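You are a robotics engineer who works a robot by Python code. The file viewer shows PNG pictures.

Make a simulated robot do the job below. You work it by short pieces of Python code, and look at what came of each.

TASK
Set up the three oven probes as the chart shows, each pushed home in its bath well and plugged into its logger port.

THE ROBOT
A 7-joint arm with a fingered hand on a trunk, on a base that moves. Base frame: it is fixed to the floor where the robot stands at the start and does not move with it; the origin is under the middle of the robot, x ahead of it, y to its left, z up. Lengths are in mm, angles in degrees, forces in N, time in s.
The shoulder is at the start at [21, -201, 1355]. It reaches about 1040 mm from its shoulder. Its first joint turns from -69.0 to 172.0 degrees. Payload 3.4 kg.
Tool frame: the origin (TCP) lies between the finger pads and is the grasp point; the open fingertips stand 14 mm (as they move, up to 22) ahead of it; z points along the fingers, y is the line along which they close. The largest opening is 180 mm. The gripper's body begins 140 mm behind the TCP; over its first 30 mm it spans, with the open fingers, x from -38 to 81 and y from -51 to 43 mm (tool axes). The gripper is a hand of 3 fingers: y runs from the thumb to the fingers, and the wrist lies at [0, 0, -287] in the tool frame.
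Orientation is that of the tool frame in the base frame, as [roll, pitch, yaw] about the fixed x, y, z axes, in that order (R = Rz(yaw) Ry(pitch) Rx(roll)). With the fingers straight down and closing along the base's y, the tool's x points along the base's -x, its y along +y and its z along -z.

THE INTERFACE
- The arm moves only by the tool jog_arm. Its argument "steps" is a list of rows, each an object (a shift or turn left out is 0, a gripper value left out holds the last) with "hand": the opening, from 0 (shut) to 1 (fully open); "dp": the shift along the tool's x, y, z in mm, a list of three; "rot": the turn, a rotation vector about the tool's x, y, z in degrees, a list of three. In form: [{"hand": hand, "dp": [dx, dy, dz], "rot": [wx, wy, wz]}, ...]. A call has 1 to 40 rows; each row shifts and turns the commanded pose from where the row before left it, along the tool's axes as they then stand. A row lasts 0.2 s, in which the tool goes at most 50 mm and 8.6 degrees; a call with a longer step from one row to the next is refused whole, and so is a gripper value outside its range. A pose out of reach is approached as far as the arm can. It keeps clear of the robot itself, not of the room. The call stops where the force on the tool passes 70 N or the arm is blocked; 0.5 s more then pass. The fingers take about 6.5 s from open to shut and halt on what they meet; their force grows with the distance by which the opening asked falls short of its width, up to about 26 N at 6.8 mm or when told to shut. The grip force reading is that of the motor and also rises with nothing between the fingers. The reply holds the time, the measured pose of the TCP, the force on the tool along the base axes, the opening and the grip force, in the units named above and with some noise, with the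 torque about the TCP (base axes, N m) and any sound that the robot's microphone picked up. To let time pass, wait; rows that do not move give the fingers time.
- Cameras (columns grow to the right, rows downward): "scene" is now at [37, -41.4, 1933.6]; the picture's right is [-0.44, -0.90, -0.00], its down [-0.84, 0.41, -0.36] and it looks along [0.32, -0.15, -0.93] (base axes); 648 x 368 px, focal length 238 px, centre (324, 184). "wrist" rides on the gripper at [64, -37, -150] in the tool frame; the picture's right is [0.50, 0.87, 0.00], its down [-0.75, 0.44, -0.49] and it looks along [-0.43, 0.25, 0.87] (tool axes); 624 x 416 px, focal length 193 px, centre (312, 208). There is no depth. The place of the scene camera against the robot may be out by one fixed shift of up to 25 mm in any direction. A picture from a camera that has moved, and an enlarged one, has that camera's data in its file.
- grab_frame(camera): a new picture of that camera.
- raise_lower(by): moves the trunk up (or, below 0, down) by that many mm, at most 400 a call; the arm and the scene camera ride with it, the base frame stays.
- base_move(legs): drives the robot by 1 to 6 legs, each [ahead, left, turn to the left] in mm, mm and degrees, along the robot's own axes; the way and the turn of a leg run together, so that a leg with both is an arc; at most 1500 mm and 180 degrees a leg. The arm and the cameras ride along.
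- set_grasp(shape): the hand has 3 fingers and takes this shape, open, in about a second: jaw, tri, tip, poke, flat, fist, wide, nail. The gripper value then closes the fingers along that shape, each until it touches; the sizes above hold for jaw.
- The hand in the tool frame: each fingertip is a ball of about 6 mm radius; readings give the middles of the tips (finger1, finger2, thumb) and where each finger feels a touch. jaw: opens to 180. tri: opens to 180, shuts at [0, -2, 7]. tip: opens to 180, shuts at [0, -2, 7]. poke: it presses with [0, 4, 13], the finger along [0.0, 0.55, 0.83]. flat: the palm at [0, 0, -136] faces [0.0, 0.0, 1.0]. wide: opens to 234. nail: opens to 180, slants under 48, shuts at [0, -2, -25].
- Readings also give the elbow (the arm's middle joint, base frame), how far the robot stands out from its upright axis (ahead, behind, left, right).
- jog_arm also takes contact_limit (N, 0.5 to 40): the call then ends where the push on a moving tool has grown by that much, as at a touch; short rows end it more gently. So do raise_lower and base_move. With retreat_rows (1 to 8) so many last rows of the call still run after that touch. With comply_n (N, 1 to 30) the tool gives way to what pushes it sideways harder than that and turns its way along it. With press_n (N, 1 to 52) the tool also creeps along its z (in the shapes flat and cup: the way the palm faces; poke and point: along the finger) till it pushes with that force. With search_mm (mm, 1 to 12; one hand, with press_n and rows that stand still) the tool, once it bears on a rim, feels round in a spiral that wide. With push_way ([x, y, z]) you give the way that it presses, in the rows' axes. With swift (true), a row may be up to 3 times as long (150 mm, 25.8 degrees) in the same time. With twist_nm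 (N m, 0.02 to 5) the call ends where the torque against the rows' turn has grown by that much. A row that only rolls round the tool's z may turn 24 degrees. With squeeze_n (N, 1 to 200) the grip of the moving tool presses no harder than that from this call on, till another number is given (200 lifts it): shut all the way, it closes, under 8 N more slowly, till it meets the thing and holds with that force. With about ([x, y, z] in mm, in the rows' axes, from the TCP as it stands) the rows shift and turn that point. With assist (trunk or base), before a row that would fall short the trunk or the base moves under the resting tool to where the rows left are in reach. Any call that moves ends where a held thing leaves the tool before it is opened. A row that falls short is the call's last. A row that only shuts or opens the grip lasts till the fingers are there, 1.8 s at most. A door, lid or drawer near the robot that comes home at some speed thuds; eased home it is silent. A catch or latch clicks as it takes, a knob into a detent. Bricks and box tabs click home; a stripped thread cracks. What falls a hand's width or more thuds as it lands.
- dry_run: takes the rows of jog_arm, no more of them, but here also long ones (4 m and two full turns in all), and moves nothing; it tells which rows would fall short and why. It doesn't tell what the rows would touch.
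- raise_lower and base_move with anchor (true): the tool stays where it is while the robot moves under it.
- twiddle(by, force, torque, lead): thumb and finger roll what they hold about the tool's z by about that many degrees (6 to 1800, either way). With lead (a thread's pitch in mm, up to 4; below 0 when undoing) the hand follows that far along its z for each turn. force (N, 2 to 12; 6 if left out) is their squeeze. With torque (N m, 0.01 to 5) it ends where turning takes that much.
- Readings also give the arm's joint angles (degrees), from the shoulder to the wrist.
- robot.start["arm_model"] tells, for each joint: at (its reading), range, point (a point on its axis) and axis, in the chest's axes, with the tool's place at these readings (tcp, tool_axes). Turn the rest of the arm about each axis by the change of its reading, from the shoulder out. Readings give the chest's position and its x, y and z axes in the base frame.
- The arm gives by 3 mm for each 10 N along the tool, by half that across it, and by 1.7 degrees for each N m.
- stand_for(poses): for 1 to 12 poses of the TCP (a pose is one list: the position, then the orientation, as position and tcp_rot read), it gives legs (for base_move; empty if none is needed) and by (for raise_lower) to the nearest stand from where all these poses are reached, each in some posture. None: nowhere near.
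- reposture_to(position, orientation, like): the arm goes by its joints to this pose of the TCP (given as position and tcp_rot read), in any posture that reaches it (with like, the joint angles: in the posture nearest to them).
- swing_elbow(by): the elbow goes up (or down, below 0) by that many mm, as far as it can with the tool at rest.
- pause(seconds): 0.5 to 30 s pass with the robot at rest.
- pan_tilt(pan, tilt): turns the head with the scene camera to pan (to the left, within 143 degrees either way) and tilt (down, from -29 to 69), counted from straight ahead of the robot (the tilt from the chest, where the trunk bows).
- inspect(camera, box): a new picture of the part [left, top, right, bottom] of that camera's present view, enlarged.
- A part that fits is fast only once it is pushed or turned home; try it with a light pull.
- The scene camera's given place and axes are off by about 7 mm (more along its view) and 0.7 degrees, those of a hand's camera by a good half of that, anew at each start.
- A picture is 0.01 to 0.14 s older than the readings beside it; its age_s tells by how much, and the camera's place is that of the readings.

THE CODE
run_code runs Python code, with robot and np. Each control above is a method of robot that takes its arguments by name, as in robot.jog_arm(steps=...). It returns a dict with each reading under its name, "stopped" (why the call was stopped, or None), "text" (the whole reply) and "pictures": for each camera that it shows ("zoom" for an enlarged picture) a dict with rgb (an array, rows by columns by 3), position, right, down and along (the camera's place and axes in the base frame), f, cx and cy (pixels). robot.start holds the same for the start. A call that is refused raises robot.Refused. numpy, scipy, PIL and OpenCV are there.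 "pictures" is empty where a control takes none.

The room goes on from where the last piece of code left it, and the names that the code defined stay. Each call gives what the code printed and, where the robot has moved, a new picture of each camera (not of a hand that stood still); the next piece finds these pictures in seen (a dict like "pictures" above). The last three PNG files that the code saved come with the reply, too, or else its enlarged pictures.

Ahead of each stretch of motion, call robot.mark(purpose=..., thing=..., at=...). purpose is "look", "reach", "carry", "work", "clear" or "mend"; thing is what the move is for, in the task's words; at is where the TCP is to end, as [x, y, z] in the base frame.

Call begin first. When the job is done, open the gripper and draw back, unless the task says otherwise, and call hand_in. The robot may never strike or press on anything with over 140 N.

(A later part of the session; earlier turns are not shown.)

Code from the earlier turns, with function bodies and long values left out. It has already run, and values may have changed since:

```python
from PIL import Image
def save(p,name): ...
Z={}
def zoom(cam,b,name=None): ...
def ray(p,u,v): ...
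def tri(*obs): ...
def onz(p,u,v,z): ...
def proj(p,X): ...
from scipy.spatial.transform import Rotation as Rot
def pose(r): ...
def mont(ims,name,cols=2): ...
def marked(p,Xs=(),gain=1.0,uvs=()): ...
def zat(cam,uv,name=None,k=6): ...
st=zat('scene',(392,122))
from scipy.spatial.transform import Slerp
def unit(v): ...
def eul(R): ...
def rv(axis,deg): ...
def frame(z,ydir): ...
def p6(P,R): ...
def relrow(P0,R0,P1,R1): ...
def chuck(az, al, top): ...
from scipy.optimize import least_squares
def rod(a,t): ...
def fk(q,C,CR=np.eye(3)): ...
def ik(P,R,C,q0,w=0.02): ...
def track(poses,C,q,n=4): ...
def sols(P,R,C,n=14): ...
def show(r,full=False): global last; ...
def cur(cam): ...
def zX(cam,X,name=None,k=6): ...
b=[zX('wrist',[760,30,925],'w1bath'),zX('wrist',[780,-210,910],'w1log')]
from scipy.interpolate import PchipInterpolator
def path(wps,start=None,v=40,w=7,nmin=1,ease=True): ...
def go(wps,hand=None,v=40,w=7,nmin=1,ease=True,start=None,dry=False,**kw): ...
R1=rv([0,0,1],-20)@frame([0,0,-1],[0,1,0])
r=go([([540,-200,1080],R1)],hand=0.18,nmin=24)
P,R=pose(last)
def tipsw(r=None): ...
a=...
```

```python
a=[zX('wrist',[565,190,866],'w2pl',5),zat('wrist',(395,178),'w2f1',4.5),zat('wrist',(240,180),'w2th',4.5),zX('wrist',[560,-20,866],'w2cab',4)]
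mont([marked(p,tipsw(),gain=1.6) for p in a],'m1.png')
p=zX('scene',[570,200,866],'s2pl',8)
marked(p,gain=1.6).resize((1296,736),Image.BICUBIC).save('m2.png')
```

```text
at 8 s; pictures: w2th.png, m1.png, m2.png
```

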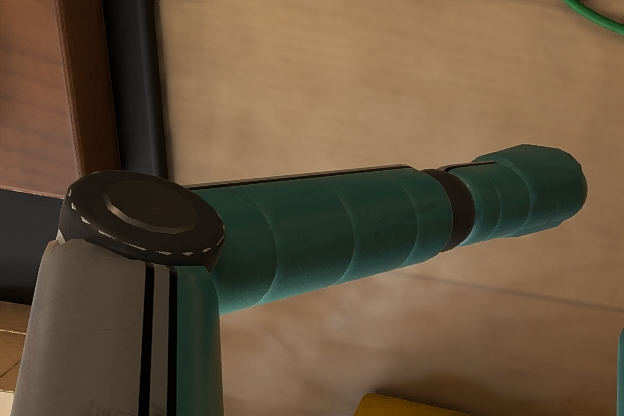

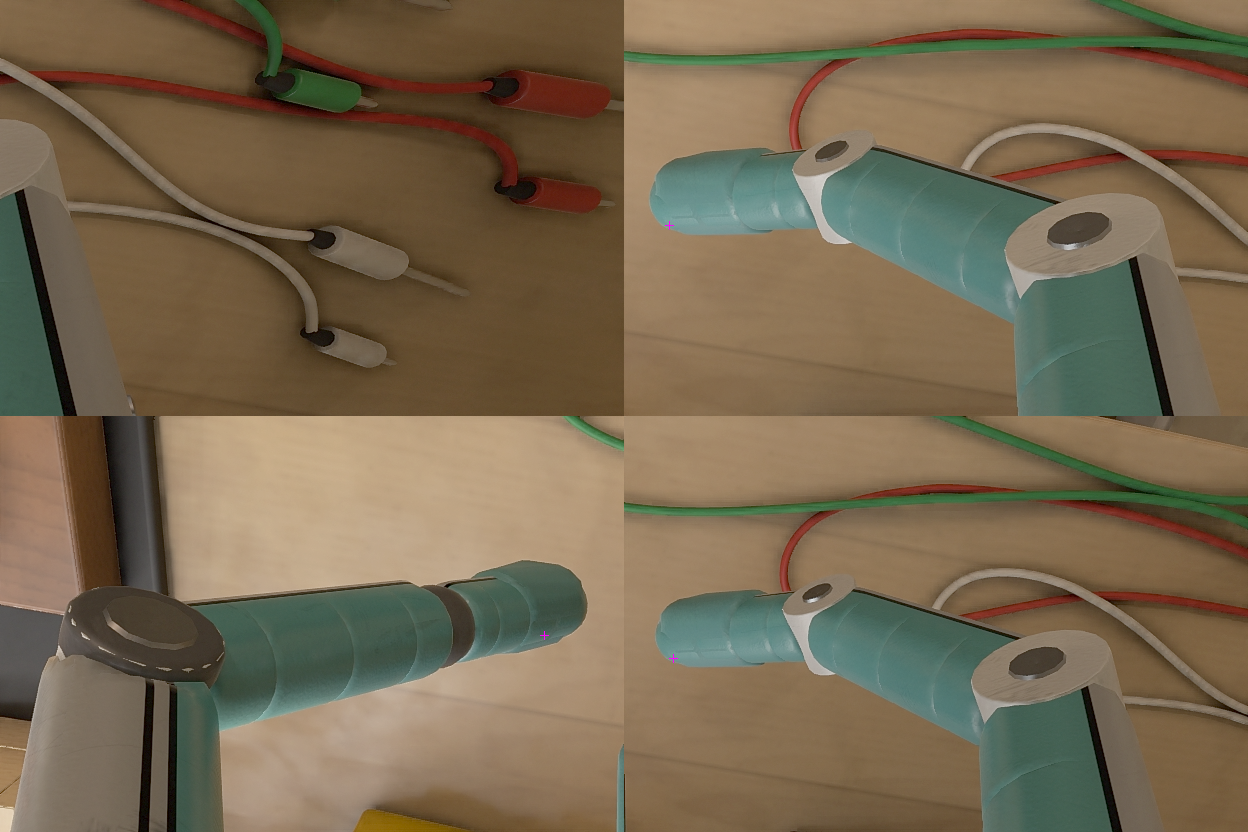

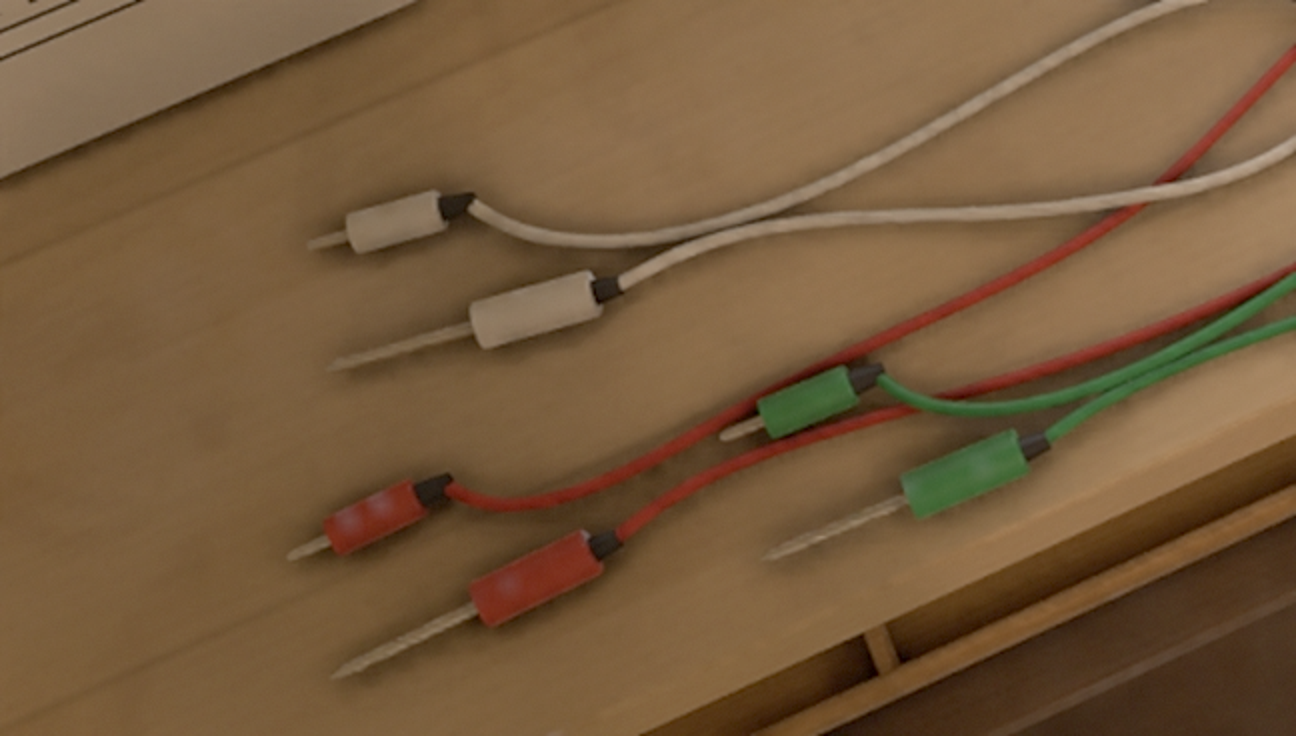

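```python
def dark(p,u,v,r=6):
    g=np.asarray(p['rgb']).astype(float)[:,:,:2].sum(2)
    for _ in range(3):
        iu,iv=int(u),int(v);s=g[max(iv-r,0):iv+r+1,max(iu-r,0):iu+r+1];bg=np.median(np.r_[s[0],s[-1],s[:,0],s[:,-1]])
        w=np.clip(bg-s-0.35*(bg-s.min()),0,None);yy,xx=np.mgrid[:s.shape[0],:s.shape[1]]
        u=(w*xx).sum()/w.sum()+max(iu-r,0)+.5;v=(w*yy).sum()/w.sum()+max(iv-r,0)+.5
    return u,v
OBS=[];TOBS=[]
def add(n,dk=0,sig=None,**kw):
    for k,uv in kw.items(): OBS.append((Z[n],k,np.array(dark(Z[n],*uv,dk) if dk else uv,float),sig or (0.7 if dk else 2.0)))
for n in ['w2f1','w2th']: Z[n]['cam']='wrist';Z[n]['read']=Z['w2pl']['read']
add('box',5,A=(154,235),B=(204,214),C=(253,194),p1=(397,196),p2=(450,179),p3=(504,161))
add('wbox',5,A=(477,322),B=(433,305),C=(388,289),p1=(274,167),p2=(222,140),p3=(168,112))
add('s1bath',5,A=(255.5,182),B=(317,156),C=(377.5,130))
add('s1log',5,p1=(284,245),p2=(351,222),p3=(417,200))
add('w1bath',8,C=(240,216),B=(316,249),A=(389,280))
add('w1log',8,p3=(256,65),p2=(350,120),p1=(438,172))
add('w2bath',12,C=(191,249),B=(329,266))
add('w2log',9,p3=(184,143),p2=(317,172))
add('s2hand',5,p1=(136,145),p2=(203,122))
add('s2pl',wt=(163.5,184.5),wpt=(153.5,123.5),rpt=(144,278.5),gpt=(360,218.5),gt=(381.5,279.5),we=(310.5,142.5),re=(310,269))
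add('w2pl',sig=3,wt=(468,294),wpt=(395,363),rpt=(614,204),gpt=(377,106),gt=(450,7),we=(313,236),re=(489,87))
def addtip(n,i,uv,sig): TOBS.append((Z[n],tipsw(Z[n]['read'])[i],np.array(uv,float),sig))
addtip('w2f1',0,(61,197),4);addtip('w2th',2,(553,184),4);addtip('w2log',1,(433,37),4)
st['cam']='scene';st['read']=robot.start;Z['st']=st
addtip('st',0,(972-648,724-416),2);addtip('st',1,(830-648,514-416),2);addtip('st',2,(1101-648,528-416),2)
addtip('s2hand',2,(336,225),2);addtip('s2hand',0,(290,256),2)
CAL={'wrist':np.zeros(6),'scene':np.zeros(6)}
def cal(p,c=None):
    c=CAL[p['cam']] if c is None else c
    M=np.column_stack([p['right'],p['down'],p['along']]);M2=M@Rot.from_rotvec(np.radians(c[3:])).as_matrix()
    q=dict(p);q.update(position=np.array(p['position'])+M@c[:3],right=M2[:,0],down=M2[:,1],along=M2[:,2]);return q
def bundle(verbose=True):
    global PT
    names=sorted({o[1] for o in OBS if sum(1 for a in OBS if a[1]==o[1])>1})
    x0=np.r_[CAL['wrist'],CAL['scene'],np.concatenate([tri(*[(cal(o[0]),*o[2]) for o in OBS if o[1]==n])[0] for n in names])]
    def f(x,raw=False):
        c={'wrist':x[:6],'scene':x[6:12]};X={n:x[12+3*i:15+3*i] for i,n in enumerate(names)};res=[];cache={}
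        for p,n,uv,s in OBS:
            if n not in X: continue
            if id(p) not in cache: cache[id(p)]=cal(p,c[p['cam']])
            q=cache[id(p)];d=(X[n]-q['position'])@q['along'];s2=np.sqrt(s*s+(p['f']*0.3/d)**2+(p['f']*0.0007)**2)
            res.append((proj(q,X[n])-uv)*(d/p['f'] if raw else 1/s2))
        for p,Xk,uv,s in TOBS:
            q=cal(p,c[p['cam']]);res.append((proj(q,Xk)-uv)*(((Xk-q['position'])@q['along'])/p['f'] if raw else 1/s))
        if raw: return np.array(res)
        return np.r_[np.concatenate(res),x[:3]/4,x[3:6]/.45,x[6:9]/15,x[9:12]/.7]
    s=least_squares(f,x0);CAL['wrist']=s.x[:6];CAL['scene']=s.x[6:12]
    sd=np.sqrt(np.diag(np.linalg.inv(s.jac.T@s.jac)))
    PT={n:s.x[12+3*i:15+3*i] for i,n in enumerate(names)}
    print('cal',np.round(s.x[:12],2).tolist(),'sd',sd[:12],'rms',np.sqrt(np.mean(s.fun**2)))
    if verbose:
        for i,n in enumerate(names): print(n,PT[n],sd[12+3*i:15+3*i])
        print(np.linalg.norm(f(s.x,True),axis=1))
bundle()
```

```text
cal [-1.3, 6.46, 0.09, 0.14, -0.43, -0.26, 14.8, -3.74, -9.77, -0.73, -0.2, -0.18] sd [0.7 0.6 2.1 0.1 0.2 0.1 4.  4.2 2.6 0.2 0.2 0.1] rms 0.5010507482265997
A [776.7  84.8 940.8] [1.9 1.2 3.2]
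B [777.5  32.7 941.1] [1.8 0.9 3. ]
C [778.2 -19.5 941.3] [1.7 0.8 2.8]
gpt [526.9 186.1 863.1] [1.6 2.2 4.1]
gt [487.8 187.3 863. ] [1.4 2.2 4.1]
p1 [ 749.8 -153.5  886.2] [1.5 0.9 2.6]
p2 [ 744.4 -213.2  886.4] [1.4 0.8 2.3]
p3 [ 739.  -272.9  886.8] [1.4 0.9 2.2]
re [511.9 222.3 863.6] [1.5 2.3 4.1]
rpt [547.8 310.2 862.2] [1.7 2.5 4.3]
we [582.2 196.5 864. ] [1.8 2.2 4.1]
wpt [634.8 276.9 860.9] [2.  2.4 4.3]
wt [596.6 283.  861.3] [1.9 2.4 4.3]
[0.3 0.2 0.2 0.2 0.3 0.4 0.5 0.6 0.4 0.5 0.3 0.3 0.3 0.3 0.3 0.2 0.1 0.1 0.2 0.2 0.1 0.7 0.6 0.4 0.  0.  0.4 0.3 0.1 0.1 0.  0.  0.2 0.1 0.1 0.1 0.7 0.  0.
 0.1 0.1 0.1 0.1 0.6 0.6 1.4 1.2 2.4 2.3 1.  1.3 0.7]
at 8 s; pictures: none, as the robot has not moved
```

```python
def onplane(p,u,v,X0,n):
    o,d=ray(p,u,v);return o+d*((np.array(X0)-o)@n)/(d@n)
P,R=pose(last);q=cal(Z['w2f1']);e=np.array([.866,.5,0]);n=np.array([.5,-.866,0])
for nm,uv,off in [('PIP',(1079-624,230),8),('PIPout',(1162-624,215),7),('DIP',(831-624,151),7),('tipend',(27,200),0),('tip',(61,197),0),('padstart',(135,190),0)]:
    X=R.T@(onplane(q,*uv,P+R@n*off,R@n)-P);print(nm,'r',round(X@e,1),'z',round(X[2],1))
q=cal(Z['s2pl'])
E=dict(wplug=[(307,247),(351,234),(441,209),(474,201)],wprobe=[(327,369),(475,328),(596,293),(621,285)],rplug=[(288,557),(331,538),(417,499),(450,485)],rprobe=[(331,679),(479,606),(594,551),(620,538)],gplug=[(720,437),(764,421),(851,384),(882,373)],gprobe=[(763,559),(908,497),(1022,452),(1047,440)])
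for k,v in E.items():
    X=np.array([onz(q,u/2,w/2,864) for u,w in v]);d=X[0]-X[3]
    print(k,X[:,:2].round(1).tolist(),np.linalg.norm(np.diff(X,axis=0),axis=1),'az',np.degrees(np.arctan2(d[1],d[0])).round(1))
print('dia',np.linalg.norm(onz(q,525/2,286/2,864)-onz(q,540/2,335/2,864)),np.linalg.norm(onz(q,390/2,201/2,864)-onz(q,402/2,243/2,864)))
print('chart',onz(q,0,91,856),onz(q,210,0,856),'edge',onz(q,300,357,856),onz(q,647,199,856))
q=cal(Z['s1bath']);print('chart corner',onz(q,249,337,856),'bath',[onz(q,*a,941) for a in [(256,281),(453,190),(393,67),(197,148)]])
for uv in [(510,230),(560,240),(640,240),(700,228)]: print(onz(cal(Z['s2pl']),uv[0]/2,uv[1]/2,858))
```

```text
PIP r 59.5 z -72.5
PIPout r 66.0 z -74.5
DIP r 47.0 z -23.2
tipend r 16.1 z 14.4
tip r 22.8 z 6.9
padstart r 35.4 z -7.0
wplug [[633.5, 276.2], [631.7, 263.2], [627.4, 236.7], [625.5, 227.1]] [13.1 26.8  9.8] az 80.7
wprobe [[595.5, 282.4], [588.4, 239.4], [583.0, 203.9], [582.1, 196.5]] [43.5 35.9  7.5] az 81.1
rplug [[547.4, 309.8], [547.3, 296.9], [547.4, 271.0], [547.1, 261.1]] [12.8 25.9  9.9] az 89.7
rprobe [[508.6, 309.6], [510.1, 265.0], [510.8, 230.1], [511.1, 222.1]] [44.6 34.9  8. ] az 91.6
gplug [[526.5, 186.0], [525.4, 172.9], [524.7, 146.2], [523.8, 136.9]] [13.2 26.7  9.4] az 86.9
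gprobe [[487.5, 187.2], [486.2, 143.3], [484.2, 108.8], [484.3, 100.9]] [44.  34.5  7.8] az 87.9
dia 16.0361450075476 13.933526969764591
chart [696.5 354.7 856. ] [696.9 222.8 856. ] edge [468.3 245.9 856. ] [466.8  31.8 856. ]
chart corner [697.2 144.8 856. ] bath [array([696.6, 113.4, 941. ]), array([702.4, -52.9, 941. ]), array([827.1, -52. , 941. ]), array([826.3, 116.3, 941. ])]
[614.8 221.6 858. ]
[605.4 209.2 858. ]
[595.1 187.8 858. ]
[590.8 170.5 858. ]
at 8 s; pictures: none, as the robot has not moved
```

```python
def hf(f,u,al,top='thumb'):
    f=unit(f);u=unit(np.array(u,float)-f*(f@np.array(u,float)));a=np.radians(al)
    return frame(f*np.cos(a)-u*np.sin(a),-(f*np.sin(a)+u*np.cos(a)))@rv([0,0,1],{'thumb':0,'f1':-120,'f2':120}[top])
def azv(a): return np.array([np.cos(np.radians(a)),np.sin(np.radians(a)),0])
UP=np.array([0,0,1.]);C=np.array(last['chest position'])
for top in ['thumb','f1']:
  for q0 in ([70,50,-120,100,0,0,0],[40,50,-70,110,90,-30,0],[100,30,-140,100,-90,30,0],[50,30,-70,100,-90,30,100]):
    q,e,el=ik(np.array([578,170,940.]),hf(azv(81),UP,33,top),C,np.array(q0,float));print(top,q,round(e,1),el)
    track([('pick',[585,215,870],hf(azv(81),UP,33,top)),('bathC',[778,-20,1020],hf(-UP,azv(180),33,top)),('bathA',[778,85,965],hf(-UP,azv(180),33,top)),('pick',[547,275,870],hf(azv(90),UP,33,top)),('p1',[720,-150,890],hf(azv(-5),UP,33,top)),('p3',[710,-270,890],hf(azv(-5),UP,33,top))],C,q,6)
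```

```text
thumb [  67.1   42.9 -109.9  102.9  -51.9   10.   -70.9] 0.0 [ 426.8 -380.1 1230.2]
pick [  56.8   34.1 -105.    91.4  -51.     9.7  -77.2] 0.0 0.0 elbow [ 429.2 -330.6 1166.6]
bathC [ 115.    21.8 -135.2   96.6 -107.7   43.7  -94.3] 0.1 0.1 elbow [ 493.  -260.4 1491.5]
bathA [ 106.2    7.4 -131.6   86.4 -109.4   46.9  -86.7] 0.0 0.0 elbow [ 527.5 -164.5 1443.5]
pick [  55.1   26.7 -101.6   87.1  -59.3   17.3  -72.8] 0.1 0.1 elbow [ 442.4 -285.8 1147.5]
p1 [  61.5   52.  -118.2  112.8  -17.5  -67.7  -61.3] 0.0 0.3 elbow [ 373.  -426.2 1221.2]
p3 [  62.3   66.9 -119.3  110.   -26.4  -52.1  -56.7] 0.0 0.0 elbow [ 301.6 -483.  1262.2]
thumb [  92.6   32.  -127.1  115.3  163.     4.9   95.5] 0.0 [ 492.7 -321.6 1353.7]
pick [  81.4   24.7 -123.5  104.5  159.3    5.8   95. ] 0.0 0.0 elbow [ 506.5 -276.1 1285.9]
bathC [ 116.8   22.1 -146.   115.9   48.5  -43.8  115.3] 0.1 2.0 elbow [ 488.2 -267.2 1497.3]
bathA [ 107.2    8.4 -141.1  106.1   50.4  -47.7  121.2] 0.0 0.0 elbow [ 525.9 -175.3 1446.7]
pick [  55.6   28.2 -101.9  106.7   59.4  -17.2  171. ] 0.3 0.3 elbow [ 440.9 -294.8 1152. ]
p1 [ -6.3 -21.4   3.7 113.6 -13.4 -48.  171. ] 0.1 0.5 elbow [145.1  -3.3 994.9]
p3 [ -5.8  -6.7  11.6 115.9   4.2 -52.7 169.3] 0.0 0.0 elbow [ 145.7 -103.5  971.8]
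thumb [ 59.7  43.6 -98.2 101.3 -67.9  17.1 -58.5] 0.0 [ 409.6 -383.  1202.5]
pick [ 51.4  34.4 -95.6  89.9 -66.1  15.7 -66.2] 0.0 0.0 elbow [ 412.8 -331.8 1145.6]
bathC [ 103.8   30.4 -118.2   97.2 -115.    56.2 -101.1] 0.0 0.1 elbow [ 492.  -309.3 1425.8]
bathA [  96.4   14.9 -116.4   87.1 -118.4   58.3  -93.3] 0.0 0.0 elbow [ 530.6 -210.8 1385. ]
pick [ 48.6  26.9 -91.   86.  -72.   24.2 -65.9] 0.1 0.1 elbow [ 420.7 -286.4 1120.5]
p1 [  -6.5  -22.    26.   112.7 -163.    47.   -39.1] 10.5 10.5 elbow [140.8 -10.6 992.4]
p3 [  -3.1  -11.5   35.3  109.9 -153.3   53.8  -41. ] 0.0 4.3 elbow [158.5 -83.5 974.2]
thumb [ 39.3  41.4 -69.3 100.4 -87.5  34.3 -50.4] 0.0 [ 357.  -372.6 1126.2]
pick [ 35.6  32.2 -71.1  88.9 -87.2  31.  -58.1] 0.0 0.0 elbow [ 360.  -320.8 1085.7]
bathC [  84.7   36.4  -91.9   98.2 -125.3   71.2 -111.5] 0.0 0.0 elbow [ 479.7 -342.  1326.1]
bathA [  79.9   20.9  -93.2   88.6 -131.2   72.3 -104.3] 0.0 0.0 elbow [ 517.3 -247.1 1290.8]
pick [ 33.3  23.8 -67.3  85.5 -91.   39.9 -61.8] 0.0 0.0 elbow [ 362.8 -269.7 1059.7]
p1 [  -6.5  -22.    26.   112.7 -163.    47.   -39.1] 10.5 10.5 elbow [140.8 -10.6 992.4]
p3 [  -3.1  -11.5   35.3  109.9 -153.3   53.8  -41. ] 0.0 4.3 elbow [158.5 -83.5 974.2]
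f1 [  61.8   45.  -103.5  120.2   48.3  -15.9   67.2] 0.0 [ 408.3 -390.3 1212.3]
pick [  53.6   35.7 -101.5  108.2   43.9  -13.9   66.6] 0.0 0.0 elbow [ 415.3 -339.5 1156.4]
bathC [ 112.7   26.1 -140.   116.    49.   -49.    -9.7] 0.1 0.4 elbow [ 488.7 -289.8 1471.4]
bathA [ 103.4   11.8 -135.9  106.    49.6  -52.4   -3.2] 0.0 0.0 elbow [ 528.3 -196.  1423.1]
pick [  54.7   28.3 -100.6  106.8   60.1  -18.2   49.7] 0.3 0.3 elbow [ 437.9 -295.3 1148.2]
p1 [ -4.2  22.6 -28.7 111.8 -22.7 -54.  110.6] 0.1 0.3 elbow [ 154.7 -275.4  994.7]
p3 [-10.4  35.7 -18.9 112.8 -11.4 -44.4 111. ] 0.0 0.0 elbow [ 125.1 -357.3 1038.4]
f1 [ 32.3  40.7 -65.2 121.6  62.1 -40.2  41.1] 0.0 [ 330.3 -369.9 1102.4]
pick [ 30.2  32.1 -68.8 110.   58.9 -36.2  36.8] 0.0 0.0 elbow [ 334.7 -320.1 1067.6]
bathC [ 76.4  37.9 -94.8 115.1  41.7 -77.5 -35.6] 0.0 0.1 elbow [ 465.9 -351.4 1279.5]
bathA [ 72.3  22.6 -97.7 104.2  36.9 -78.6 -29.3] 0.0 0.0 elbow [ 501.1 -259.  1241.7]
pick [ 28.3  23.5 -65.8 107.1  62.8 -44.9  27.3] 0.1 0.1 elbow [ 337.3 -267.7 1042.4]
p1 [ -8.5  -0.2 -11.5 112.5 -19.2 -49.6  80.5] 0.1 0.2 elbow [ 127.3 -133.9  970.9]
p3 [-10.9  13.7  -3.  114.6  -2.2 -47.3  78.3] 0.0 0.0 elbow [ 113.6 -230.9  983. ]
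f1 [  91.6   32.  -126.5  107.5 -156.9   -2.8  -65. ] 0.0 [ 492.8 -321.4 1348.2]
pick [  80.    24.9 -121.8   96.5 -159.9   -2.3  -66.6] 0.0 0.0 elbow [ 504.5 -277.4 1278.4]
bathC [ 120.9   10.  -146.   108.3 -132.8   41.4 -171. ] 59.5 59.5 elbow [ 493.4 -187.3 1530.3]
bathA [ 115.    -4.6 -146.    96.1 -124.4   38.  -171. ] 45.4 55.5 elbow [ 509.5  -89.9 1493.7]
pick [  44.9   26.6  -83.2   88.8  -89.5   29.2 -171. ] 16.1 46.8 elbow [ 408.3 -284.6 1106.1]
p1 [  -6.5  -22.    26.   112.7 -163.    47.  -159.1] 10.5 10.5 elbow [140.9 -10.6 992.4]
p3 [  -3.1  -11.5   35.3  109.9 -153.3   53.8 -161. ] 0.0 4.3 elbow [158.5 -83.5 974.2]
f1 [  66.3   43.  -108.6  102.6  -54.2   10.8  171. ] 0.0 [ 425.1 -380.5 1227.4]
pick [  56.2   34.1 -103.9   91.2  -53.1   10.4  164.5] 0.0 0.0 elbow [ 427.5 -330.8 1164.4]
bathC [ 113.5   23.3 -132.8   96.7 -108.8   45.7  144.7] 0.1 0.1 elbow [ 493.4 -269.1 1482.3]
bathA [ 104.8    8.6 -129.4   86.5 -110.8   48.7  152.4] 0.0 0.0 elbow [ 528.7 -172.4 1435.5]
pick [  54.4   26.8 -100.3   86.9  -61.1   18.1  168.3] 0.1 0.1 elbow [ 440.  -286.  1144.3]
p1 [  50.3   53.4 -104.4  112.5  -18.9  -66.4  171. ] 0.1 0.4 elbow [ 343.3 -430.8 1189.5]
p3 [ 37.   67.8 -89.  110.2 -25.2 -49.4 171. ] 0.1 0.1 elbow [ 258.5 -484.4 1218.6]
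at 8 s; pictures: none, as the robot has not moved
```

```python
AL=33
Rw=hf(azv(81),UP,AL);Pw=np.array([572,130,985.])
qg,e,el=ik(Pw,Rw,C,np.array([70,45,-108,104,-55,12,-68.]));print(qg,e,el)
qs=np.array(last['joint angles'])
for s in np.linspace(0,1,9):
    p,r_,js=fk(qs+(qg-qs)*s,C);print(p,'z',r_[:,2],'elbow',js[3],'wrist',js[5])
```

```text
[  70.9   50.6 -108.5  109.1  -54.5   14.3  -67.3] 0.0006825793243613052 [ 401.9 -418.3 1260.8]
[ 538.9 -195.9 1086. ] z [ 0. -0. -1.] elbow [ 331.2 -393.2 1585.8] wrist [ 536.7 -192.3 1373.1]
[ 552.7 -257.3 1093.4] z [ 0.1  0.1 -1. ] elbow [ 257.2 -448.1 1563.3] wrist [ 517.3 -288.8 1376.7]
[ 557.3 -285.6 1080. ] z [ 0.2  0.2 -0.9] elbow [ 199.9 -489.4 1512.3] wrist [ 489.6 -356.9 1349.8]
[ 565.2 -274.4 1052.3] z [ 0.3  0.4 -0.9] elbow [ 169.7 -515.4 1443. ] wrist [ 471.1 -387.4 1299.1]
[ 580.1 -224.  1023.1] z [ 0.4  0.5 -0.8] elbow [ 171.6 -525.  1368.7] wrist [ 470.9 -377.3 1240. ]
[ 596.4 -141.9 1003.3] z [ 0.4  0.7 -0.6] elbow [ 204.4 -518.5 1303.6] wrist [ 487.1 -331.6 1189.2]
[603.7 -42.7 995.8] z [ 0.3  0.8 -0.6] elbow [ 261.2 -497.2 1259.6] wrist [ 509.6 -261.1 1156.8]
[594.5  54.6 993.7] z [ 0.2  0.8 -0.5] elbow [ 331.2 -463.  1244.5] wrist [ 527.1 -181.2 1143.2]
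[572. 130. 985.] z [ 0.1  0.8 -0.5] elbow [ 401.9 -418.3 1260.8] wrist [ 534.3 -107.9 1141.4]
at 8 s; pictures: none, as the robot has not moved
```

```python
robot.mark(purpose='reach',thing='white probe',at=[float(x) for x in Pw])
show(robot.reposture_to(position=[float(x) for x in Pw],orientation=eul(Rw),like=[float(x) for x in qg]),True)
P,R=pose(last)
a=[zX('wrist',[590,245,864],'w3a',2.6),zX('wrist',[510,200,864],'w3b',2.6),zX('scene',P+[0,0,0],'s3hand',8),zX('wrist',P,'w3hand',4.5)]
mont([marked(cal(p),tipsw(),gain=1.6) for p in a],'m1.png')
```

```text
clock: 13.0
position: [570.5, 130.9, 984.7]
tcp_rot: [-123.0, 0.1, -8.9]
contact_force: [0.0, -0.2, 0.1]
torque: [0.0, -0.03, 0.02]
grip_width: 31.5
grip_force: 0.0
shape: jaw
fingertips: [[19.9, 11.1, 7.7], [-21.3, 10.8, 8.3], [0.3, -21.7, 7.4]]
joint angles: [71.2, 50.2, -107.8, 108.9, -58.1, 15.0, -63.4]
elbow: [404.7, -419.2, 1257.8]
trunk travel left (down, up): [-461.0, 82.0]
robot x, y, heading: [129.8, 58.6, -0.1]
stands out: [508.0, 283.0, 263.0, 561.0]
chest position: [134.7, 53.6, 1354.8]
chest axes: [[1.0, 0.0002, -0.006], [-0.0001, 1.0, 0.0043], [0.006, -0.0043, 1.0]]
head pan, tilt: [-26.0, 68.8]
at 13 s; pictures: scene, wrist, m1.png
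```

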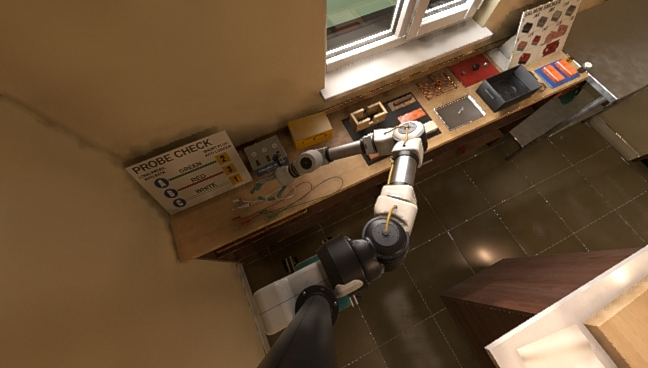

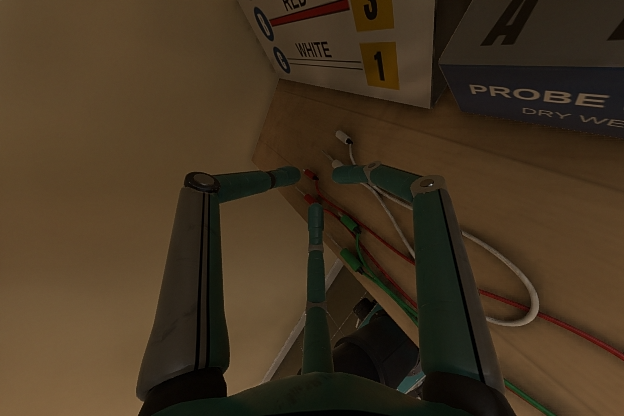

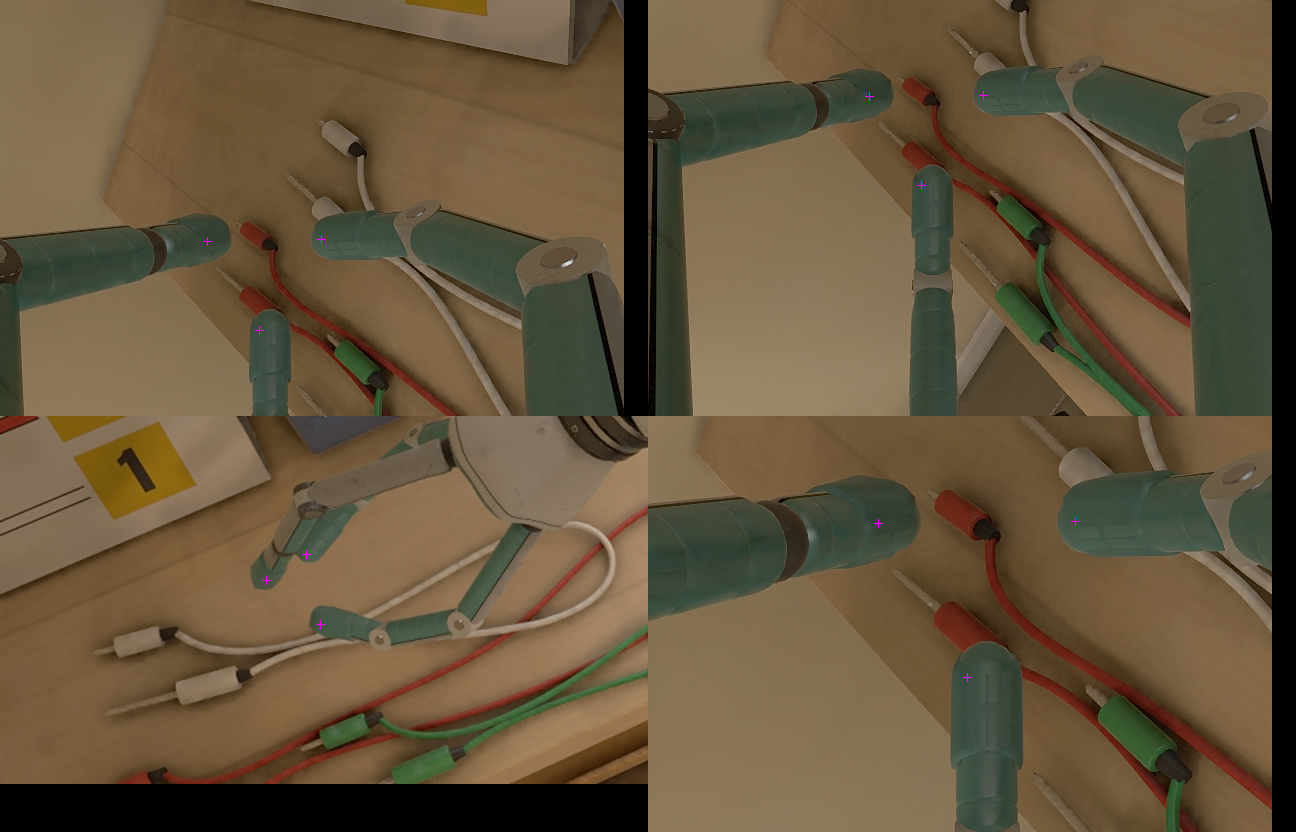

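```python
ED=np.array([[.866,.5,0],[-.866,.5,0],[0,-1,0]])
def tipsw(r=None):
    r=r or last;P,R=pose(r);out=[]
    for t,e,dr in zip(r['fingertips'],ED,[0,-.6,.6]):
        t=np.array(t);out.append(P+R@(e*(t@e+dr)+[0,0,t[2]]))
    return out
TOBS=[]
addtip('w2f1',0,(58,198),5);addtip('w2th',2,(553,186),5);addtip('w2log',1,(433,37),5)
addtip('st',0,(972-648,724-416),2);addtip('st',1,(830-648,514-416),2);addtip('st',2,(1101-648,528-416),2)
addtip('s2hand',2,(336,225),2);addtip('s2hand',0,(290,256),2)
addtip('s3hand',2,(263,578-416),1.5);addtip('s3hand',0,(311,550-416),1.5);addtip('s3hand',1,(321,619-416),1.5)
add('w3a',sig=1.2,wt=(286.5,173),wpt=(320,120),rpt=(238,222),gpt=(329,335),gt=(298,386),rt=(216,266))
add('w3b',sig=1.2,ge=(1055-648,347))
add('s2pl',rt=(165.5,339.5),ge=(523.5,220))
add('s3hand',wt=(104,716-416),wpt=(93,654-416),gpt=(301,748-416),we=(250,675-416),ge=(464,752-416))
bundle()
```

```text
cal [-0.77, 5.95, -0.94, 0.07, -0.39, -0.35, 16.14, -2.1, -11.51, -0.68, -0.26, -0.28] sd [0.7 0.6 1.1 0.1 0.1 0.1 3.1 3.5 1.3 0.2 0.2 0.1] rms 0.5430020138069559
A [775.3  85.9 941.9] [1.  1.  1.5]
B [776.2  33.6 942.2] [1.  0.8 1.4]
C [776.9 -18.6 942.5] [1.  0.7 1.4]
ge [483.4 102.  862. ] [0.8 0.9 1.8]
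gpt [525.7 186.5 863.1] [0.6 1.1 1.6]
gt [486.4 187.8 863.2] [0.7 1.3 1.7]
p1 [ 748.8 -152.6  887.3] [0.9 0.7 1.6]
p2 [ 743.5 -212.4  887.6] [0.9 0.6 1.5]
p3 [ 738.2 -272.1  887.9] [0.8 0.6 1.5]
re [510.5 222.9 864. ] [1.  1.8 2.2]
rpt [546.2 310.9 862.8] [0.8 1.8 1.7]
rt [507.7 310.8 864.5] [1.  1.7 2. ]
we [580.8 197.8 863.9] [1.  1.4 2.1]
wpt [633.7 278.2 861.3] [0.8 1.5 1.7]
wt [594.7 283.8 862.6] [0.7 1.5 1.7]
[0.3 0.4 0.4 0.3 0.5 0.5 0.4 0.6 0.5 0.5 0.5 0.5 0.4 0.2 0.2 0.3 0.1 0.2 0.1 0.1 0.1 0.6 0.5 0.4 0.2 0.2 0.3 0.2 0.2 0.1 0.2 0.6 0.1 0.5 0.2 0.6 1.  1.  0.1
 0.2 0.8 0.4 0.6 0.7 0.6 0.2 0.1 0.5 0.2 0.6 0.2 1.2 0.5 0.5 0.2 0.3 0.8 0.4 0.3 0.8 0.6 2.6 2.8 1.  0.8 0.9 1.9 2.2 0.8]
at 13 s; pictures: none, as the robot has not moved
```

```python
ZT=855.5
def tcp_for(G,R,r=20.2): return np.array(G,float)-R@np.array([0,r/2,7.7])
fw=azv(80.9);Rw=hf(fw,UP,AL);Gw=np.array([594.7,283.8,ZT+6.5])-66*fw
Pg=tcp_for(Gw,Rw)
robot.mark(purpose='reach',thing='white probe',at=[float(x) for x in Pg])
go([(Pg+[0,0,45]-8*fw,Rw),(Pg+[0,0,18],Rw)],hand=0.15,v=25)
print(Pg+[0,0,18])
def handview(tag,X=None,ks=9,kw=4,extra=()):
    P,R=pose(last);X=P+R@np.array([0,0,15]) if X is None else X
    a=[zX('scene',X,'s'+tag,ks),zX('wrist',X,'w'+tag,kw)]
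    for p,n in zip(a,['m1.png','m2.png']):
        im=marked(cal(p),list(tipsw())+list(extra),gain=1.7);im.resize((im.width*2,im.height*2),Image.BICUBIC).save(n)
handview('4',extra=[Gw+[0,0,1.5],PT['wt'],PT['we']])
```

```text
t 15.1 stop None | P [585.9, 216.0, 889.8] [-122.9, -0.1, -9.1] F [-0.4, -0.9, 0.6] T [0.03, 0.0, -0.02] w 27.4 gf 0.0 
 tips [[17.2, 10.2, 7.8], [-16.9, 9.5, 6.7], [0.3, -20.1, 7.0]] q [60.6, 34.6, -105.7, 93.7, -59.8, 9.9, -65.7] elbow [437.3, -333.8, 1183.8]
  {"joints allow a turn about the tool's z of": [360.0, -120.0]}
[584.1 217.7 892.7]
at 15 s; pictures: scene, wrist, m1.png, m2.png
```

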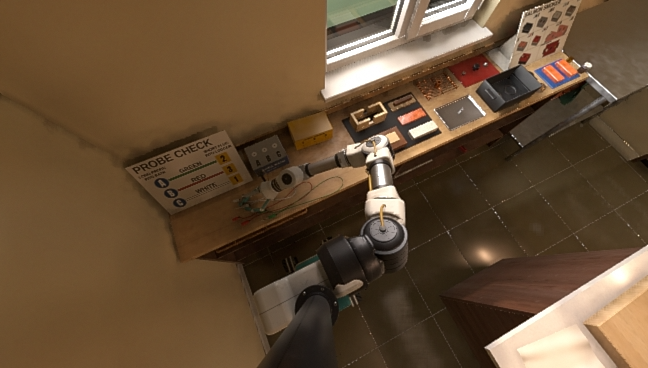

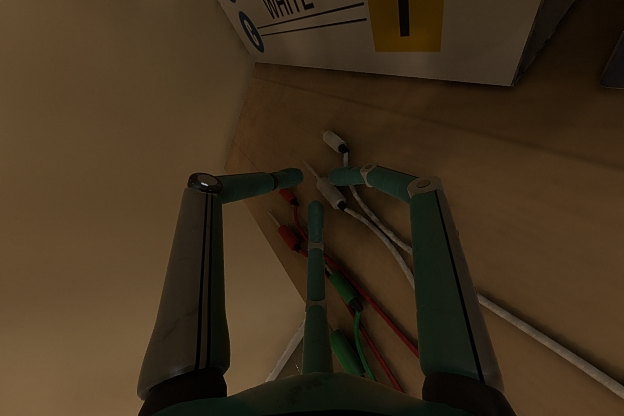

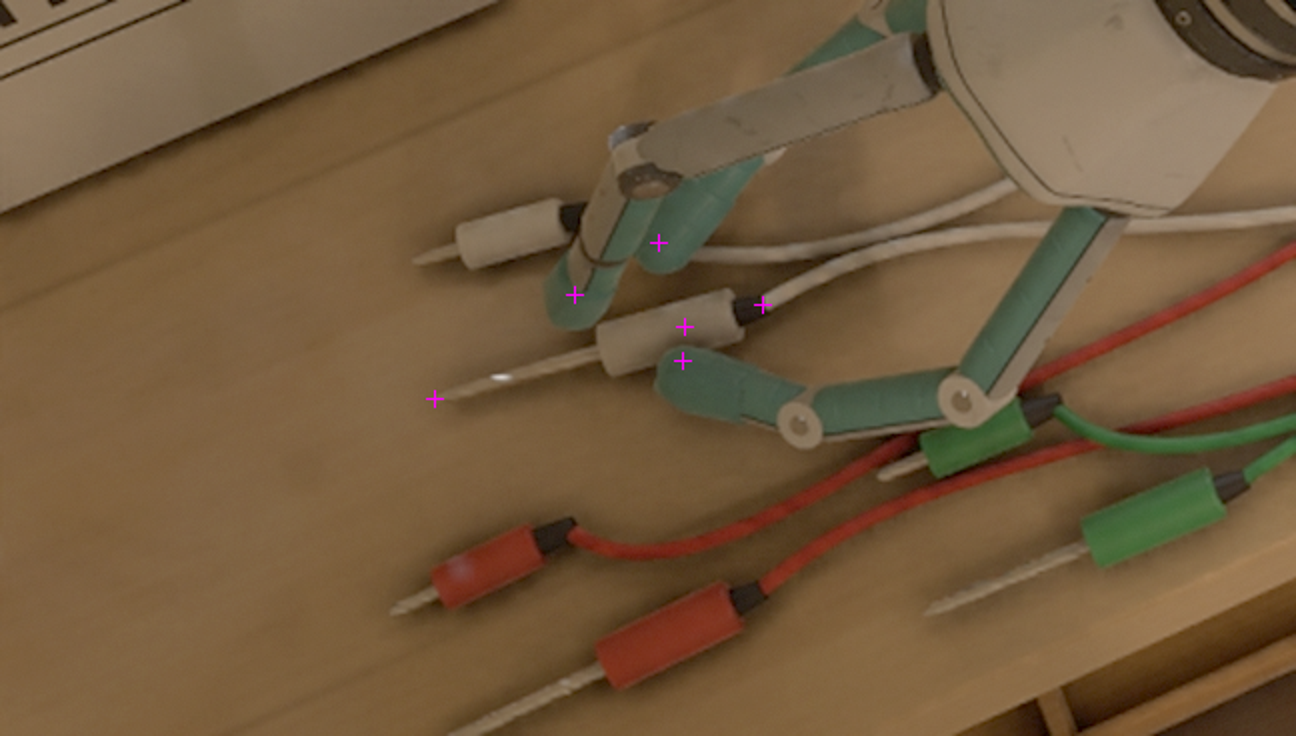

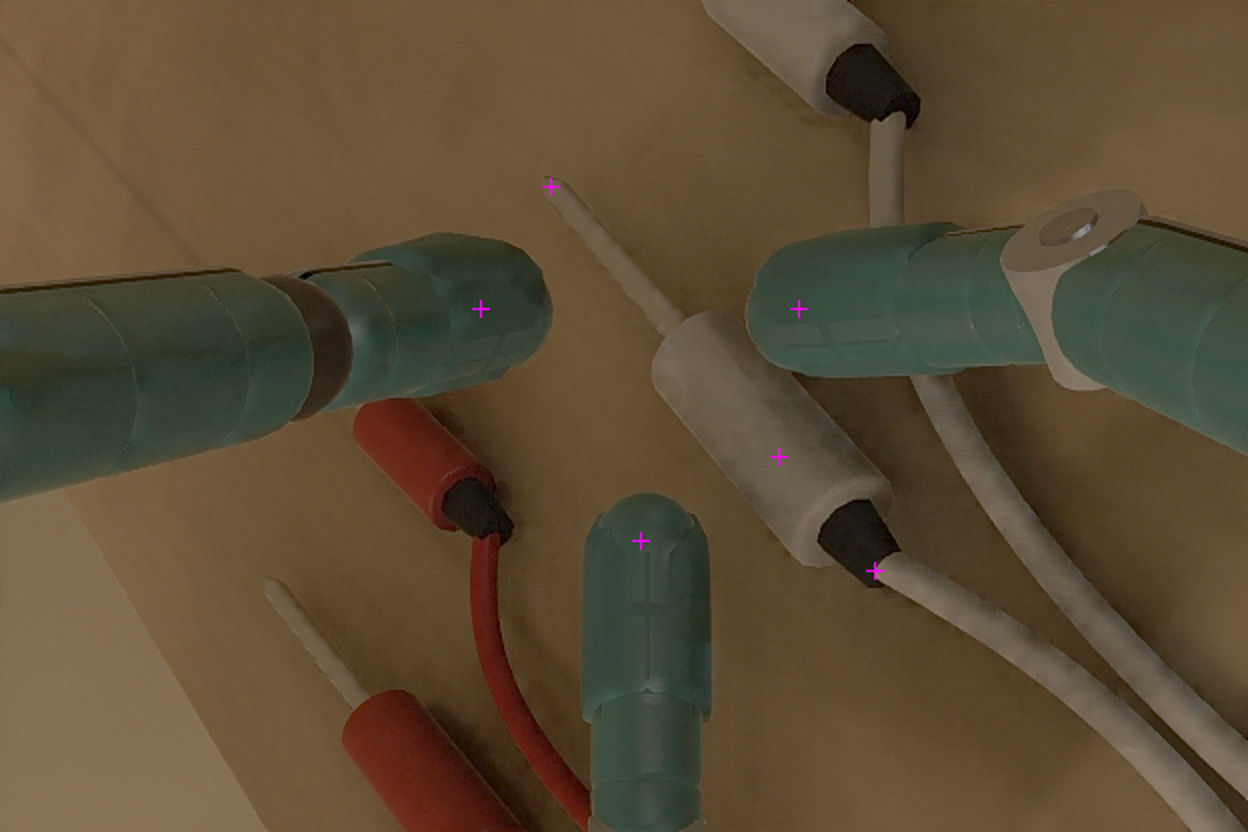

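```python
add('w4',sig=1.5,wt=(273,88.5),we=(441,284),rt=(134,288.5),re=(248,265))
add('s4',wt=(218,199.5),we=(382,153),wpt=(206.5,131.5),gpt=(439,238),rpt=(195,306),re=(381,295),ge=(623,239))
bundle(False);print(PT['wt'],PT['we'])
fw=unit((PT['wt']-PT['we'])*[1,1,0]);Gw=PT['we']+21*fw;Gw[2]=ZT+6.5
Pg=tcp_for(Gw,Rw);print(Gw,Pg)
r=go([(Pg+[0,0,10],Rw),(Pg+[0,0,-3],Rw)],v=2.5,contact_limit=3)
print(r['text'])
handview('5',extra=[PT['wt'],PT['we']])
```

```text
cal [1.11, 8.94, -0.71, 0.24, -0.54, -0.23, 27.84, -7.44, -13.09, -0.96, -0.92, -0.15] sd [0.6 0.5 1.  0.1 0.1 0.1 3.  3.5 1.3 0.2 0.2 0.1] rms 3.66602022647836
[594.8 286.4 860. ] [580.6 197.5 862.1]
[583.9 218.2 862. ] [583.7 217.3 874.7]
t 17.5 stop stopped in row 10: the force on the tool changed by as much as was asked; the commanded pose now lies on the row's line, as far along as the tool got | P [583.0, 217.0, 880.8] [-122.9, -0.2, -9.2] F [-0.4, -0.2, 2.9] T [-0.02, -0.09, 0.01] w 27.5 gf 0.1 
 tips [[16.7, 8.7, 6.9], [-16.9, 9.5, 6.7], [0.3, -20.1, 7.0]] q [58.7, 34.0, -104.7, 92.4, -60.0, 10.0, -67.0] elbow [432.3, -331.2, 1174.1]
  {"joints allow a turn about the tool's z of": [360.0, -110.0], 'stopped in row 10': "the force on the tool changed by as much as was asked; the commanded pose now lies on the row's line, as far along as the tool got"}
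clock: 17.5
position: [583.0, 217.0, 880.8]
tcp_rot: [-122.9, -0.2, -9.2]
contact_force: [-0.4, -0.2, 2.9]
torque: [-0.02, -0.09, 0.01]
grip_width: 27.5
grip_force: 0.1
shape: jaw
fingertips: [[16.7, 8.7, 6.9], [-16.9, 9.5, 6.7], [0.3, -20.1, 7.0]]
joint angles: [58.7, 34.0, -104.7, 92.4, -60.0, 10.0, -67.0]
elbow: [432.3, -331.2, 1174.1]
joints allow a turn about the tool's z of: [360.0, -110.0]
trunk travel left (down, up): [-461.0, 82.0]
robot x, y, heading: [129.7, 58.6, -0.1]
stands out: [519.0, 283.0, 263.0, 474.0]
chest position: [134.1, 54.1, 1355.1]
chest axes: [[1.0, 0.0002, -0.0059], [-0.0001, 1.0, 0.0037], [0.0059, -0.0037, 1.0]]
head pan, tilt: [-26.0, 68.8]
stopped in row 10: the force on the tool changed by as much as was asked; the commanded pose now lies on the row's line, as far along as the tool got
at 18 s; pictures: scene, wrist, m1.png, m2.png
```

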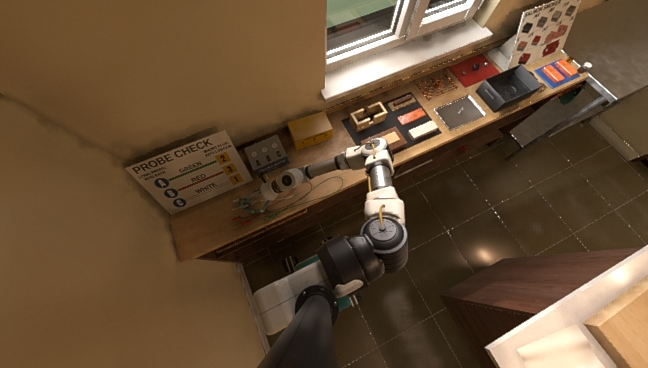

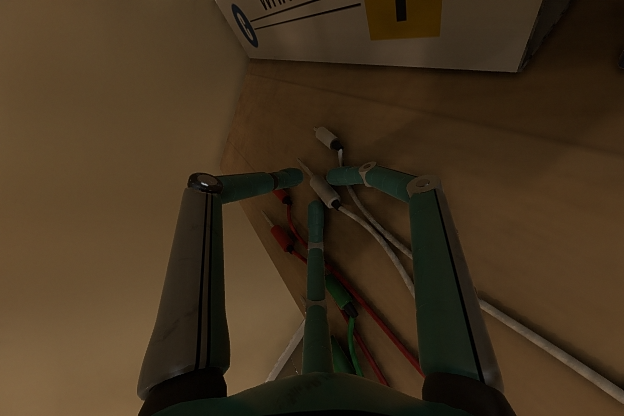

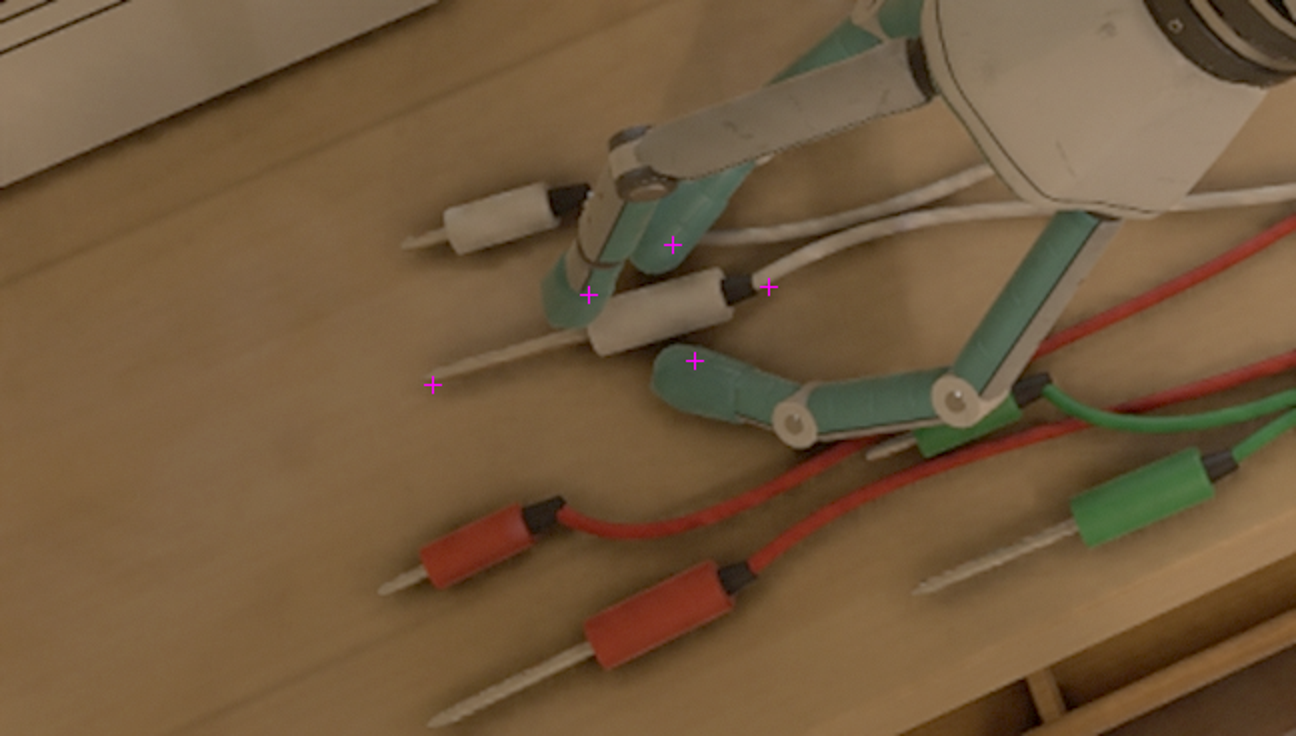

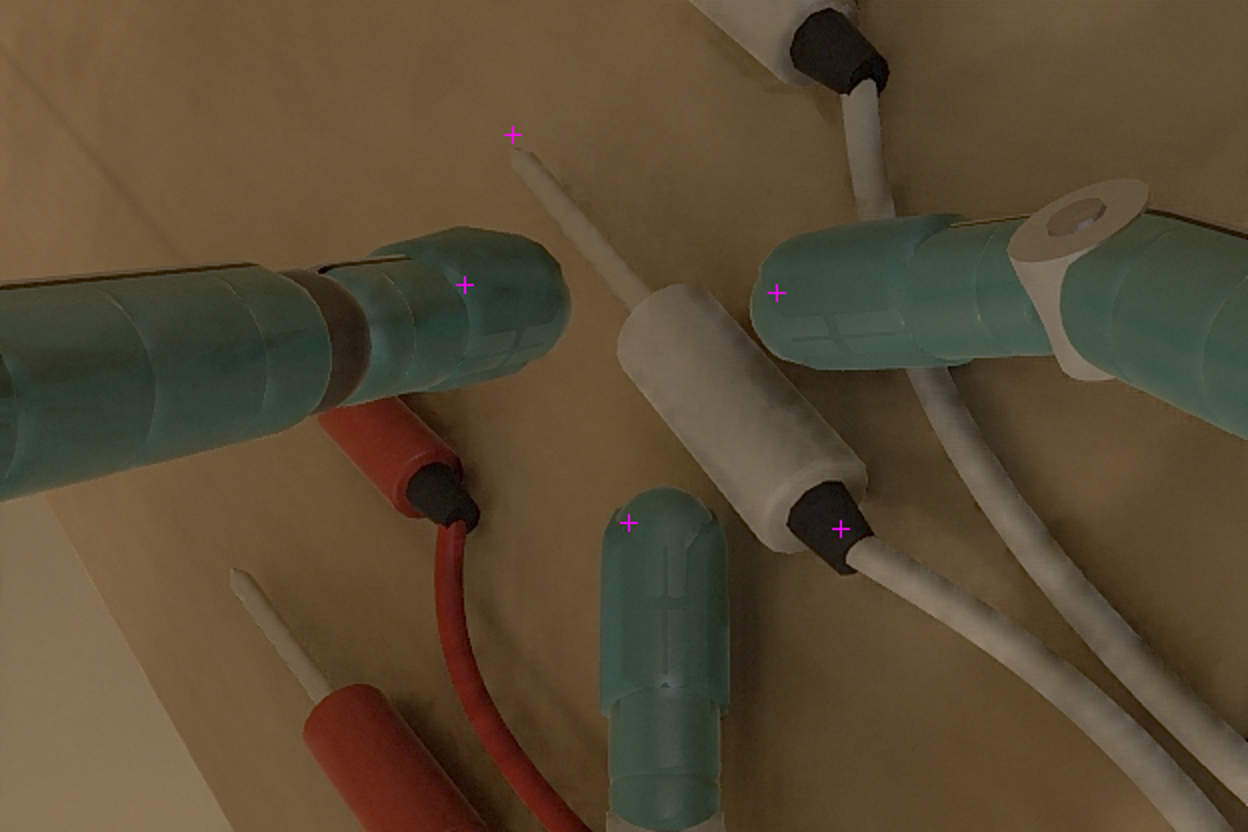

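```python
OBS=[o for o in OBS if not (o[0] is Z['w4'] and o[1]=='re')]
def tipsw(r=None):
    r=r or last;P,R=pose(r);return [P+R@np.array(t) for t in r['fingertips']]
bundle(False);print(PT['wt'],PT['we'])
P,R=pose(last);s=cal(Z['s5']);w=cal(Z['w5'])
def t2(tag,a,b,tool=False):
    X,e=tri((cal(Z['s'+tag]),a[0]/2,a[1]/2),(cal(Z['w'+tag]),b[0]/2,b[1]/2));P,R=pose(Z['w'+tag]['read'])
    print(X,'tool',R.T@(X-P),e);return R.T@(X-P) if tool else X
t2('5',(678,378),(665,542));t2('5',(657,250),(808,305));t2('5',(573,303),(512,305));t2('5',(423,380),(513,148));t2('5',(754,284),(856,553))
for uv in [(858,100),(868,170),(878,210),(930,385),(965,455),(1030,540),(1120,622)]: print('cord',onz(w,uv[0]/2,uv[1]/2,857.5))
for uv in [(705,240),(780,233),(860,215)]: print('cord s',onz(s,uv[0]/2,uv[1]/2,857.5))
for uv in [(640,531),(750,501),(840,455)]: print('red s',onz(s,uv[0]/2,uv[1]/2,857.5))
```

```text
cal [-0.87, 6.08, -0.67, 0.09, -0.38, -0.34, 16.67, -2.8, -11.43, -0.72, -0.29, -0.26] sd [0.6 0.5 1.  0.1 0.1 0.1 3.1 3.4 1.3 0.2 0.2 0.1] rms 0.5442038324442199
[595.2 284.1 863. ] [581.1 198.  862.9]
[566.  223.9 862. ] tool [-17.9  13.5  13.7] [0.3, 0.3]
[600.4 217.2 865.1] tool [17.  11.6 11.1] [0.2, 0.2]
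[586.4 236.4 888.5] tool [  0.3 -17.2  12.4] [0.3, 0.3]
[594.6 284.2 862.7] tool [  0.7 -21.9  67.1] [0.3, 0.3]
[581.  197.3 862.7] tool [ 1.1 26.  -6.8] [0.5, 0.5]
cord [622.1 232.2 857.5]
cord [615.8 225.7 857.5]
cord [612.5 221.5 857.5]
cord [599.3 202.9 857.5]
cord [595.2 194.4 857.5]
cord [591.9 182.3 857.5]
cord [590.6 169.1 857.5]
cord s [600.4 206.3 857.5]
cord s [593.6 187.7 857.5]
cord s [589.1 166.9 857.5]
red s [533.7 247.3 857.5]
red s [528.8 219.  857.5]
red s [530.2 193.9 857.5]
at 18 s; pictures: none, as the robot has not moved
```

```python
def wrow(d,hand=None,R=None):
    R=pose(last)[1] if R is None else R
    r=dict(dp=[float(x) for x in R.T@np.array(d,float)])
    if hand is not None: r['hand']=float(hand)
    return r
robot.mark(purpose='reach',thing='white probe',at=[582,217,878])
r=robot.jog_arm(steps=[wrow([-.5,0,-1.0],0),wrow([0,0,-1.0]),wrow([0,0,-.6]),dict(hand=0),{},{}],squeeze_n=14);show(r,True)
handview('6')
```

```text
clock: 19.3
position: [583.5, 218.9, 878.2]
tcp_rot: [-122.8, -0.2, -9.1]
contact_force: [0.8, 1.4, 2.2]
mean force: [0.14, 0.43, 2.6]
torque: [0.01, 0.0, -0.03]
grip_width: 5.0
grip_force: 8.6
shape: jaw
fingertips: [[9.7, 4.3, 6.4], [-11.2, 3.7, 7.0], [-1.1, -3.7, 7.2]]
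touch: [[5.7, 4.2, 7.2], [-6.7, 4.5, 6.6], [0.3, -0.8, 9.1]]
joint angles: [58.0, 33.9, -104.1, 92.0, -59.8, 10.2, -67.7]
elbow: [431.4, -329.3, 1168.7]
joints allow a turn about the tool's z of: [360.0, -110.0]
trunk travel left (down, up): [-461.0, 82.0]
robot x, y, heading: [129.7, 58.6, -0.1]
stands out: [519.0, 283.0, 263.0, 473.0]
chest position: [134.3, 54.5, 1355.1]
chest axes: [[1.0, 0.0001, -0.006], [-0.0001, 1.0, 0.0035], [0.006, -0.0035, 1.0]]
head pan, tilt: [-26.0, 68.8]
at 20 s; pictures: scene, wrist, m1.png, m2.png
```

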